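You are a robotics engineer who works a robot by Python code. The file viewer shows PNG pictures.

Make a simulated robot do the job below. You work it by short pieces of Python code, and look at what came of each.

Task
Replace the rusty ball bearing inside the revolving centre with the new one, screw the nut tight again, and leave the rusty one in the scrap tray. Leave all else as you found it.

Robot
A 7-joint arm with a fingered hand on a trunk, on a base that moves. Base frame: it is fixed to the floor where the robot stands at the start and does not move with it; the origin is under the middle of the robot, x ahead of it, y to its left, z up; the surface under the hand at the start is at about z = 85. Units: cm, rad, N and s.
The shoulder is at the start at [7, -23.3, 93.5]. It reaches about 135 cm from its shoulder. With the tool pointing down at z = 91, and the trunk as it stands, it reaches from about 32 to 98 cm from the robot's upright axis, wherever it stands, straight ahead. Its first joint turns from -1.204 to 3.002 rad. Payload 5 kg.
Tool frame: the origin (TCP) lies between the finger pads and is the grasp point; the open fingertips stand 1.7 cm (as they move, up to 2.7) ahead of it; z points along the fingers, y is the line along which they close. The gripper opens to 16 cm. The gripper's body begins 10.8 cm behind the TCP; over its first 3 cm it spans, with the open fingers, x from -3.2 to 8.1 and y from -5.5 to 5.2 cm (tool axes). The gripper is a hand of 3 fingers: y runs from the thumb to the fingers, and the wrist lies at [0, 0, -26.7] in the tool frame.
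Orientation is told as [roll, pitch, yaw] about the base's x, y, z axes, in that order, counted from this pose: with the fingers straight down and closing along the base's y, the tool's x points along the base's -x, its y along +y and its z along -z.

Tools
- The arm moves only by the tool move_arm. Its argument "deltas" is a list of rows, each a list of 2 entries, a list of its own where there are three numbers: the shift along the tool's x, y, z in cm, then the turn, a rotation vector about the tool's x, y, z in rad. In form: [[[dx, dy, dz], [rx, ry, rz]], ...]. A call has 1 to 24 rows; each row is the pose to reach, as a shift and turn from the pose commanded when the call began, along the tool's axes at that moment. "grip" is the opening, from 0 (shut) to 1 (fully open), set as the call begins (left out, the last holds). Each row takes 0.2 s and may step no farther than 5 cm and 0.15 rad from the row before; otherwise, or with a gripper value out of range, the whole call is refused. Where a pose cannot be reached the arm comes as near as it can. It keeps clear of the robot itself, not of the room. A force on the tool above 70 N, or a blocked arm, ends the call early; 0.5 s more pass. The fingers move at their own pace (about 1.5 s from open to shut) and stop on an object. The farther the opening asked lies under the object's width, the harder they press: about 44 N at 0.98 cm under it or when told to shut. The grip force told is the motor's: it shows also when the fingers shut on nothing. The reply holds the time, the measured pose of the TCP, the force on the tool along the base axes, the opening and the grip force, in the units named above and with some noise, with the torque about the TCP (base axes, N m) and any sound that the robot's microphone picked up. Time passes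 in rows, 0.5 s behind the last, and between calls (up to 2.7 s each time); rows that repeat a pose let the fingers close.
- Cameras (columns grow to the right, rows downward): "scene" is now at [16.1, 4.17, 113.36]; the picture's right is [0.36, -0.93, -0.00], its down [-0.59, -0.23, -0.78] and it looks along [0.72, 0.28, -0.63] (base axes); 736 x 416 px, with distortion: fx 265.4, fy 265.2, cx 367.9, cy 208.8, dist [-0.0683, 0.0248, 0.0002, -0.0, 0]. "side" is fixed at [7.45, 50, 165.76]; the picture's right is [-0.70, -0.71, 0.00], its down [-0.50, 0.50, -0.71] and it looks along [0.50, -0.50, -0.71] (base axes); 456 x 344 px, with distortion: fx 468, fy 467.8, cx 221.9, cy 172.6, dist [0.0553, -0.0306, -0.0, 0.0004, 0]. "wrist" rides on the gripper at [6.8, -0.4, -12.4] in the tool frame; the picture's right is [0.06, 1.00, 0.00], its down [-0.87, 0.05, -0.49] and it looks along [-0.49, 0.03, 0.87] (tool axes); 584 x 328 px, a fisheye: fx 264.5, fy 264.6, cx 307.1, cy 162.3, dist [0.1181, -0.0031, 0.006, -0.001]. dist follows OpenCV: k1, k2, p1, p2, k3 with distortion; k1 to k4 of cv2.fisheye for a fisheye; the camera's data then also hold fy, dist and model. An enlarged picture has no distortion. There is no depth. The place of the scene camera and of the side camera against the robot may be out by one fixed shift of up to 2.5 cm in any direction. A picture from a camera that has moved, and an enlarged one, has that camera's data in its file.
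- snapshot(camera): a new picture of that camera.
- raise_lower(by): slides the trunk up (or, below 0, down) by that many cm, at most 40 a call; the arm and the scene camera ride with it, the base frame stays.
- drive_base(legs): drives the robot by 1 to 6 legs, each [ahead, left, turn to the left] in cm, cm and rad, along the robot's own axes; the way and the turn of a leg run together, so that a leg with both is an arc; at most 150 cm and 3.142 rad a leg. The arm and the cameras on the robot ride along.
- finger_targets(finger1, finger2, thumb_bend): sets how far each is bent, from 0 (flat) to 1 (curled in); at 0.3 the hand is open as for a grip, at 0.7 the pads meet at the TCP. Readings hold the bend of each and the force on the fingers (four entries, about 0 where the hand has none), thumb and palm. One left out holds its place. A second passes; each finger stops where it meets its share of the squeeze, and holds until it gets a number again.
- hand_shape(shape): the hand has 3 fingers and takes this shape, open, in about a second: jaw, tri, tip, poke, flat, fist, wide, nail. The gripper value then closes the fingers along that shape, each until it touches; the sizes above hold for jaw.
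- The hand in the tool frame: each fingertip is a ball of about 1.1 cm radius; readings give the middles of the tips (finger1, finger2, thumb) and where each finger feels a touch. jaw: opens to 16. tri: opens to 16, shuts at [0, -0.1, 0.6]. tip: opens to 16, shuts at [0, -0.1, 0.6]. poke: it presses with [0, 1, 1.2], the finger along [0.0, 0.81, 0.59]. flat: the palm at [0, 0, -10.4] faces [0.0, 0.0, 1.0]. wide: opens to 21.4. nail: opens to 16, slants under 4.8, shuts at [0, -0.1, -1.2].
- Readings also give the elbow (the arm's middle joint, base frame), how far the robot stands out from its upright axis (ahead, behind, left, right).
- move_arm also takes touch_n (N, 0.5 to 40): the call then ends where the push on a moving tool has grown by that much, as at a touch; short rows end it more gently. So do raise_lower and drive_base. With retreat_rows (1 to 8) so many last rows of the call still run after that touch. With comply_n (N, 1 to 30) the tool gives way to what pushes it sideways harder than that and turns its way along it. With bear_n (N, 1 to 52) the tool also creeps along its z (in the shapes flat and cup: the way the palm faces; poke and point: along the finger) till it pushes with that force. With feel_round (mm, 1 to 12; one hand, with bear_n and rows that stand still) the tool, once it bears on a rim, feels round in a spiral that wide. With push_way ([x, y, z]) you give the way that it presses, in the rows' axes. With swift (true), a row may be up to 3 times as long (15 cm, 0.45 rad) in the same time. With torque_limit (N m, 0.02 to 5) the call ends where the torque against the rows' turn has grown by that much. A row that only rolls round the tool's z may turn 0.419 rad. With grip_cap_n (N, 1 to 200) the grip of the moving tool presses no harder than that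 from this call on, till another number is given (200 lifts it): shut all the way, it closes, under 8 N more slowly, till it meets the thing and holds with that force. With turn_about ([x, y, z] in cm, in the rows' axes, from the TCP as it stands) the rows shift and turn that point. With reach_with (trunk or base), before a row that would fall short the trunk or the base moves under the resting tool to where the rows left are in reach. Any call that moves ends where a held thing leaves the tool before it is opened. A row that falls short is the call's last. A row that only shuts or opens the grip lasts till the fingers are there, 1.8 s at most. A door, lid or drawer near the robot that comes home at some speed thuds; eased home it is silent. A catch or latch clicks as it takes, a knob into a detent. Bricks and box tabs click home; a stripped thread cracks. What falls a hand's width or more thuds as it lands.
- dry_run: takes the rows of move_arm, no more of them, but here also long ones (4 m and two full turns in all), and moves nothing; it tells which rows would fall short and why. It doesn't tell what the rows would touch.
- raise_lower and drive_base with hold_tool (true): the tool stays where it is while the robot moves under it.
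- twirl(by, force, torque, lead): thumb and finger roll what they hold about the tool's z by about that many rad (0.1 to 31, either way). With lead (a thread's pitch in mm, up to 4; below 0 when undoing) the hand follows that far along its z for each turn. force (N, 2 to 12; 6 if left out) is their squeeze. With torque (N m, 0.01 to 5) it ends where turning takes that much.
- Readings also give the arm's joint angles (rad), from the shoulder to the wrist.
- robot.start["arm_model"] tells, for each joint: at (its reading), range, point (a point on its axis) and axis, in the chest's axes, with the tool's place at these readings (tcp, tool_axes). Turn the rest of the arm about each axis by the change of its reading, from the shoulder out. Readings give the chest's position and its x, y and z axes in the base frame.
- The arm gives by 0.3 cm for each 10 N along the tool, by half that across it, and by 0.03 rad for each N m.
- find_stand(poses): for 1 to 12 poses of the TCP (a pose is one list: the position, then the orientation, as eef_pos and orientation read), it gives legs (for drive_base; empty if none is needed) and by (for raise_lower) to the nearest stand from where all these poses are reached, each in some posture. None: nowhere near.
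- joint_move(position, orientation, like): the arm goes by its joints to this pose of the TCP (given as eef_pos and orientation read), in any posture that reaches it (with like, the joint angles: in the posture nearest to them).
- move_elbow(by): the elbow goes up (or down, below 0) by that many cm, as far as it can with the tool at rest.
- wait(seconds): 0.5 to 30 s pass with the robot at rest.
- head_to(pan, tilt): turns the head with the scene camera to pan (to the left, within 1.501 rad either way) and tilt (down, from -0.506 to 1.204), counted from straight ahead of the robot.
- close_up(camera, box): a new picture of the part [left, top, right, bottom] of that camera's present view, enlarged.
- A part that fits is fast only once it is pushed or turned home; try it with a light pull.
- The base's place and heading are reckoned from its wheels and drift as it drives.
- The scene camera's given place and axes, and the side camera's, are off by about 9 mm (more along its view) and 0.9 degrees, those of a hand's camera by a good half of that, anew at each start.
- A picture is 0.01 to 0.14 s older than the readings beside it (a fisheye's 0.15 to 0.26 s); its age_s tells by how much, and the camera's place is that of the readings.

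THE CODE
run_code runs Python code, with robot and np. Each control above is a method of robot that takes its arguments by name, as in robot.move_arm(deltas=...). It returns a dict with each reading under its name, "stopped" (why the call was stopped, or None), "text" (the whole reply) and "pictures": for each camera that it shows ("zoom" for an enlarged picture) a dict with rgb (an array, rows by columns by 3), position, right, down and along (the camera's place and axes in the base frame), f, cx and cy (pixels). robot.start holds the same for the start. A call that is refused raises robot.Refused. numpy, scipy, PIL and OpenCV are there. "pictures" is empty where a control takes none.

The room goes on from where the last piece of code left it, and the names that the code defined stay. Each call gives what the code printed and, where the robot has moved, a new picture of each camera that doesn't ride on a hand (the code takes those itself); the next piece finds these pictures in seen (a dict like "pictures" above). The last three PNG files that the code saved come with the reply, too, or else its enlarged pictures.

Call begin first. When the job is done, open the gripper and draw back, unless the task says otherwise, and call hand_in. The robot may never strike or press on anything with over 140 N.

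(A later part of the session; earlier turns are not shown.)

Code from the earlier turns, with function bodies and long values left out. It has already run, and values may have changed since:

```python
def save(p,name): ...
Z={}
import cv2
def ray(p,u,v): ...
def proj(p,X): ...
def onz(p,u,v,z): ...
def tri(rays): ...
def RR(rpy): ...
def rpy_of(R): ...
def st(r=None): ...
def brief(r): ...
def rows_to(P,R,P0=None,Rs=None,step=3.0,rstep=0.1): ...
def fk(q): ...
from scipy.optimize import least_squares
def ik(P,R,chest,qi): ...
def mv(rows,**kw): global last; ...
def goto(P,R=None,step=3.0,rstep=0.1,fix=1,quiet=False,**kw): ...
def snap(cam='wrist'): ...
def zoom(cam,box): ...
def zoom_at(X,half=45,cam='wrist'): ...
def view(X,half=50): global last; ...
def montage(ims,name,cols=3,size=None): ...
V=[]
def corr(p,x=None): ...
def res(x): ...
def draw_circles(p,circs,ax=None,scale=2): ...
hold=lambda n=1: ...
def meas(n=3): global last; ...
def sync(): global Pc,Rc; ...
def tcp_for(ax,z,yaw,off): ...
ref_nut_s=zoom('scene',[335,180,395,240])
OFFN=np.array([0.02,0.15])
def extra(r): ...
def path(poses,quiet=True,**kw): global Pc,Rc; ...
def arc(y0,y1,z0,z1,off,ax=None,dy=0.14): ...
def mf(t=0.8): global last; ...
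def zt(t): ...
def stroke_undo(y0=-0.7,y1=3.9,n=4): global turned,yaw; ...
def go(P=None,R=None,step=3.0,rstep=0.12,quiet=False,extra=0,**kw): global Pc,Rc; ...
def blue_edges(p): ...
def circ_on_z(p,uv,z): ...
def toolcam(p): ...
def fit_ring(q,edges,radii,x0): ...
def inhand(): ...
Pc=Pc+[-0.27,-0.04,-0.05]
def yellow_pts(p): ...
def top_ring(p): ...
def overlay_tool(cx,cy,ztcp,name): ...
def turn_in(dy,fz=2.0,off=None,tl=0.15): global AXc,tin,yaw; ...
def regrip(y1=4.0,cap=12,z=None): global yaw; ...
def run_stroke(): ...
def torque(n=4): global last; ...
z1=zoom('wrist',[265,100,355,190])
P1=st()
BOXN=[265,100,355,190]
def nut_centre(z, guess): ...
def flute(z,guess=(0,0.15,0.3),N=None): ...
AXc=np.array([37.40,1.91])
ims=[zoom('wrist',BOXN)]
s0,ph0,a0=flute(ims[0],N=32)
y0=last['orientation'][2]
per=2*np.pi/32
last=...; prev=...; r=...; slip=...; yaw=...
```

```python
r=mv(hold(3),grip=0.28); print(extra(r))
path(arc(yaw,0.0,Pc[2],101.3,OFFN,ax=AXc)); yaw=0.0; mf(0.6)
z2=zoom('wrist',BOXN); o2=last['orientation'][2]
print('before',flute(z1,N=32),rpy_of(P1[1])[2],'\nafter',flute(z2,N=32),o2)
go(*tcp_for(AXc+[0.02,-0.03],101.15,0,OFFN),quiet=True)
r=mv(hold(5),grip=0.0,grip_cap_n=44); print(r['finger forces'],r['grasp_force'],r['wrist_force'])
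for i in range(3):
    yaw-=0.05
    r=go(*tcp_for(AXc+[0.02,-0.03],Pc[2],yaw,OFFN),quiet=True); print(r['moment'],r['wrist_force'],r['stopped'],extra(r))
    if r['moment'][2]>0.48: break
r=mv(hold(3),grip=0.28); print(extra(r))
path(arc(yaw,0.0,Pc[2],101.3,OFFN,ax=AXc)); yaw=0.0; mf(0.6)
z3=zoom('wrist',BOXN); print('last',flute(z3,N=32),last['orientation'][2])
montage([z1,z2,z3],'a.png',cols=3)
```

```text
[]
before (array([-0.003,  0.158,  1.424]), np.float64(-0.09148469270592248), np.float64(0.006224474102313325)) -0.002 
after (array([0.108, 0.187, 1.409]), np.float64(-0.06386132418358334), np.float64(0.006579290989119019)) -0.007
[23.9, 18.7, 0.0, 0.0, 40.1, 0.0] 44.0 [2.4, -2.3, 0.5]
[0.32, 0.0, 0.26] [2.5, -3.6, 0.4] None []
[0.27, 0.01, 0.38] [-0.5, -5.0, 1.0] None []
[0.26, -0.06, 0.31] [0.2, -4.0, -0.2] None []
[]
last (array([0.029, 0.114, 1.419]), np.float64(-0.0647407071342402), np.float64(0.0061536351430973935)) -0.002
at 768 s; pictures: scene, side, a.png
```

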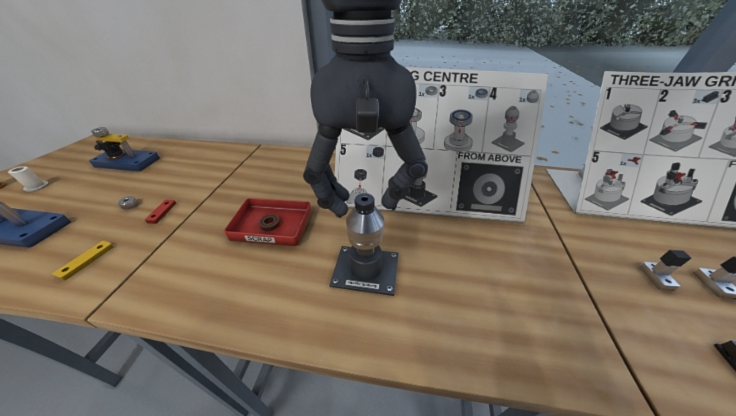

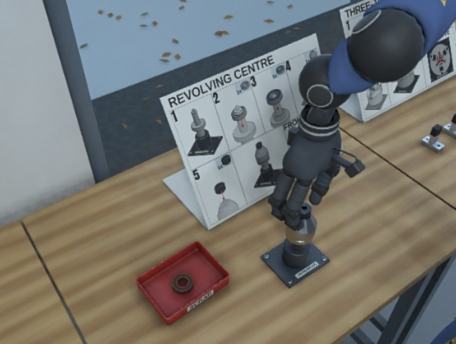

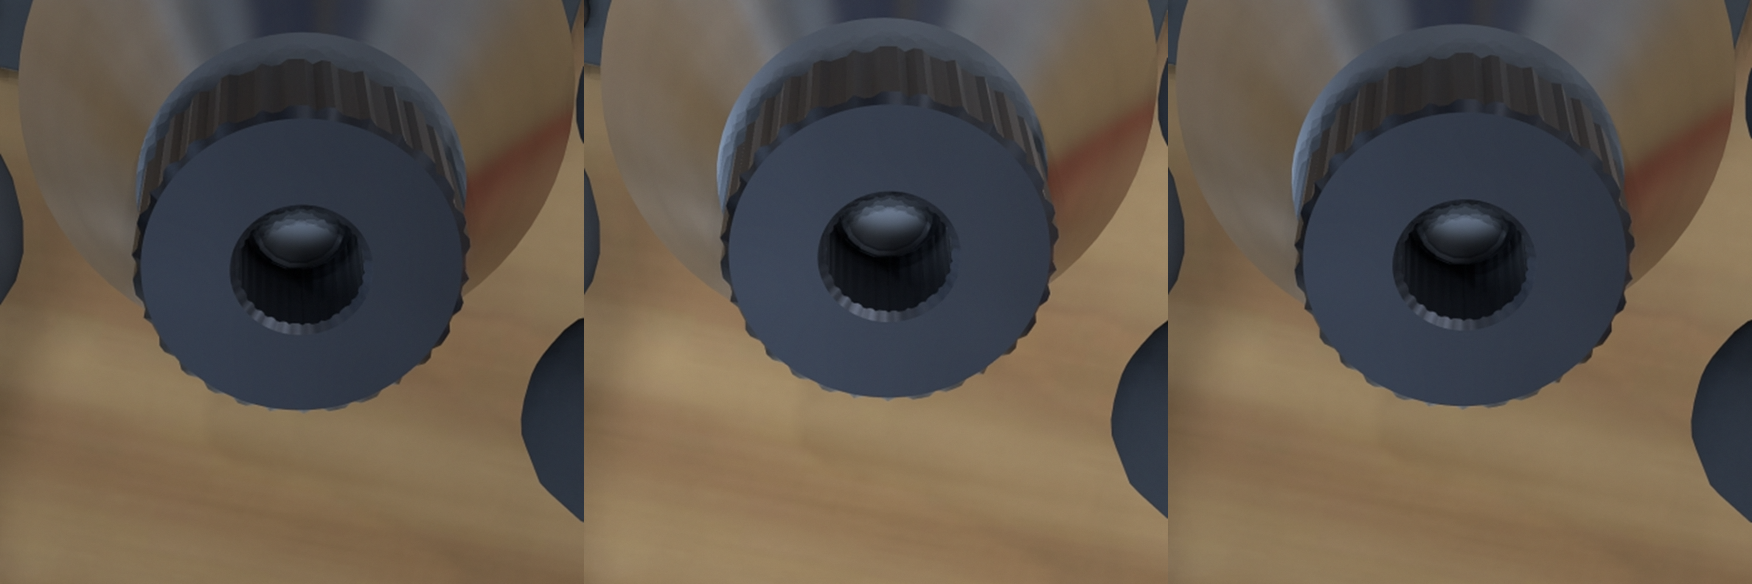

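```python
go([Pc[0],Pc[1],106],step=1,quiet=True)
last=robot.hand_shape(shape='jaw'); mv(hold(2),grip=1.0,grip_cap_n=200)
go([37,0.5,110],RR([0,0,0])); go([37.15,0.68,107.9],RR([0,-0.3,0]))
v=view([37,0.5,93],62); montage([V[11]['z'],v['z']],'a.png',cols=2)
go([38,10,118],RR([0,0,0]),quiet=True); go([43.9,30.9,120.3],RR([0,0,0]))
r=robot.close_up(camera='side',box=[245,195,345,295]); montage([Z['c2'],r['pictures']['zoom']],'b.png',cols=2)
save(zoom('scene',[210,170,420,305]),'c.png')
print(last['text'])
```

```text
t 771.8 pos [37.07, 0.47, 109.91] ori [0.002, -0.001, -0.002] F [0.0, 0.3, -1.0] M [-0.01, -0.01, 0.02] w 15.97 gf 0.1 stop None
   cmd [ 37.    0.5 110. ] [0. 0. 0.] err [ 0.07 -0.03 -0.09]
t 772.8 pos [37.36, 0.65, 107.94] ori [0.001, -0.302, -0.003] F [-0.9, -0.2, 0.1] M [0.01, 0.02, 0.01] w 15.97 gf 0.2 stop None
   cmd [ 37.15   0.68 107.9 ] [ 0.  -0.3  0. ] err [ 0.21 -0.03  0.04]
t 777.4 pos [44.06, 30.69, 120.28] ori [0.003, 0.0, -0.002] F [0.2, -0.3, -0.7] M [0.0, 0.0, -0.01] w 15.97 gf 0.1 stop None
   cmd [ 43.9  30.9 120.3] [0. 0. 0.] err [ 0.16 -0.21 -0.02]
time: 777.4
eef_pos: [44.06, 30.69, 120.28]
orientation: [0.003, 0.0, -0.002]
wrist_force: [0.2, -0.3, -0.7]
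moment: [0.0, 0.0, -0.01]
width: 15.97
grasp_force: 0.1
shape: jaw
bend: [0.3, 0.3, 0.28]
finger forces: [0.0, 0.1, 0.0, 0.0, 0.1, 0.1]
fingertips: [[1.51, 8.96, 0.58], [-1.48, 9.04, 0.67], [-0.01, -9.19, 0.45]]
joint angles: [2.714, -0.159, -1.859, 1.44, -1.204, 1.175, 1.662]
elbow: [23.15, -10.87, 153.34]
joints allow a turn about the tool's z of: [1.396, -5.411]
trunk travel left (down, up): [-42.6, 51.4]
robot x, y, heading: [-8.15, 0.28, -0.003]
stands out: [57.0, 28.0, 41.0, 31.3]
chest position: [-7.5, -0.11, 103.57]
chest axes: [[1.0, 0.0003, -0.003], [-0.0003, 1.0, 0.0004], [0.003, -0.0004, 1.0]]
head pan, tilt: [0.0, 0.698]
at 777 s; pictures: scene, side, a.png, b.png, c.png
```

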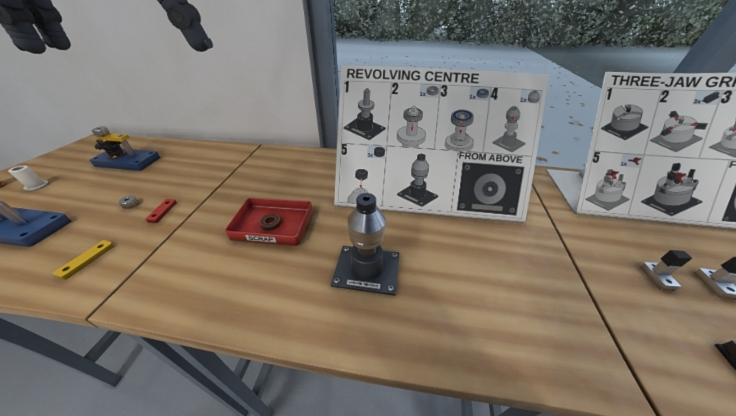

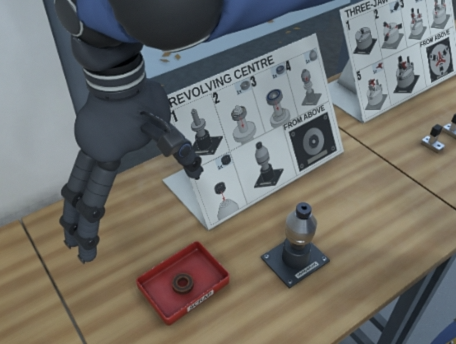

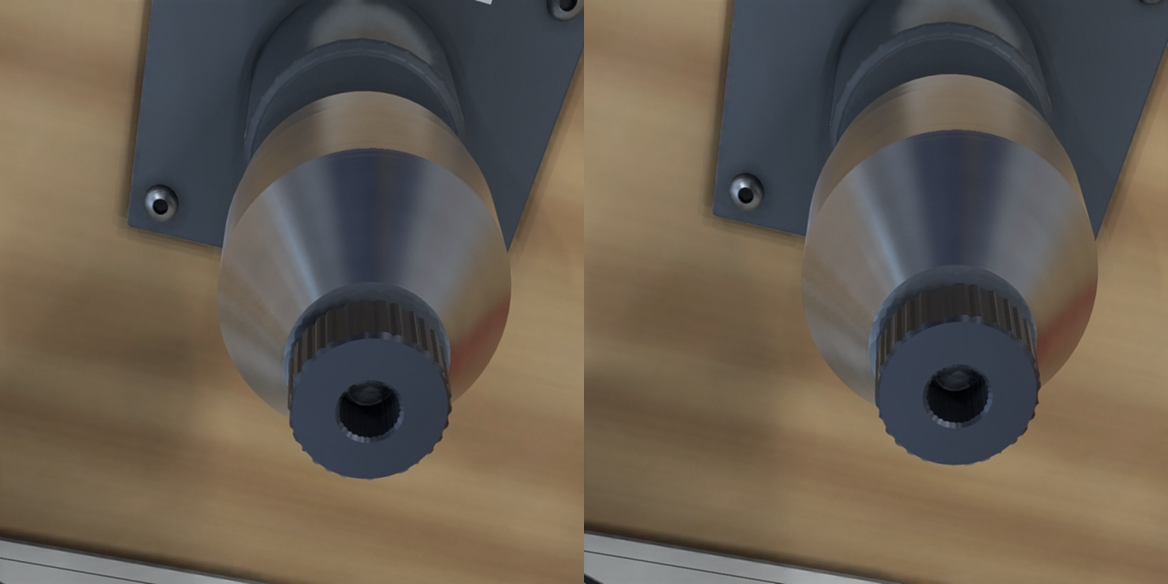

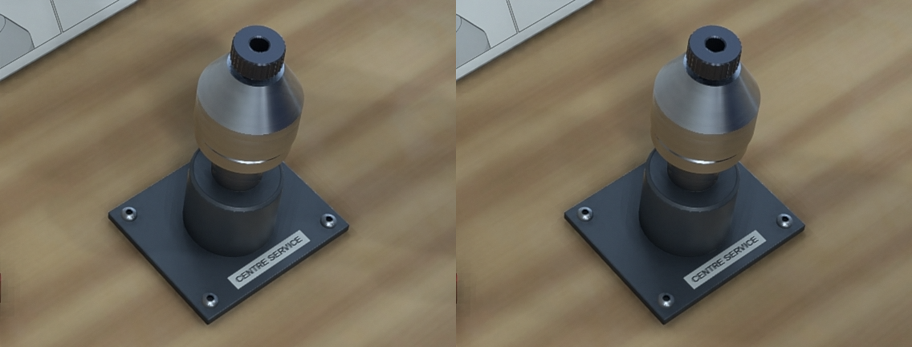

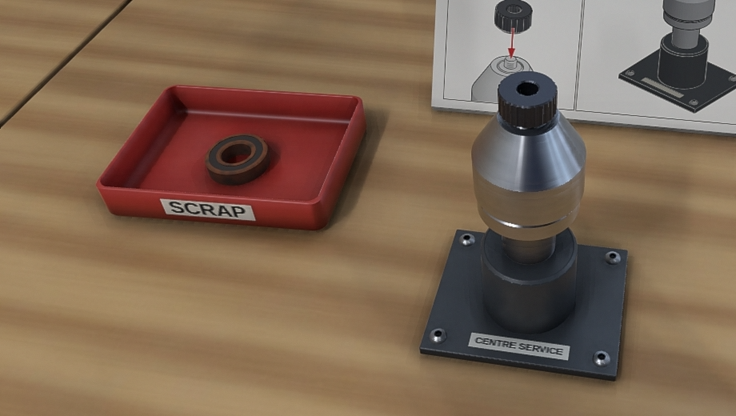

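Request:
hand_in()

```text
Handed in.
```

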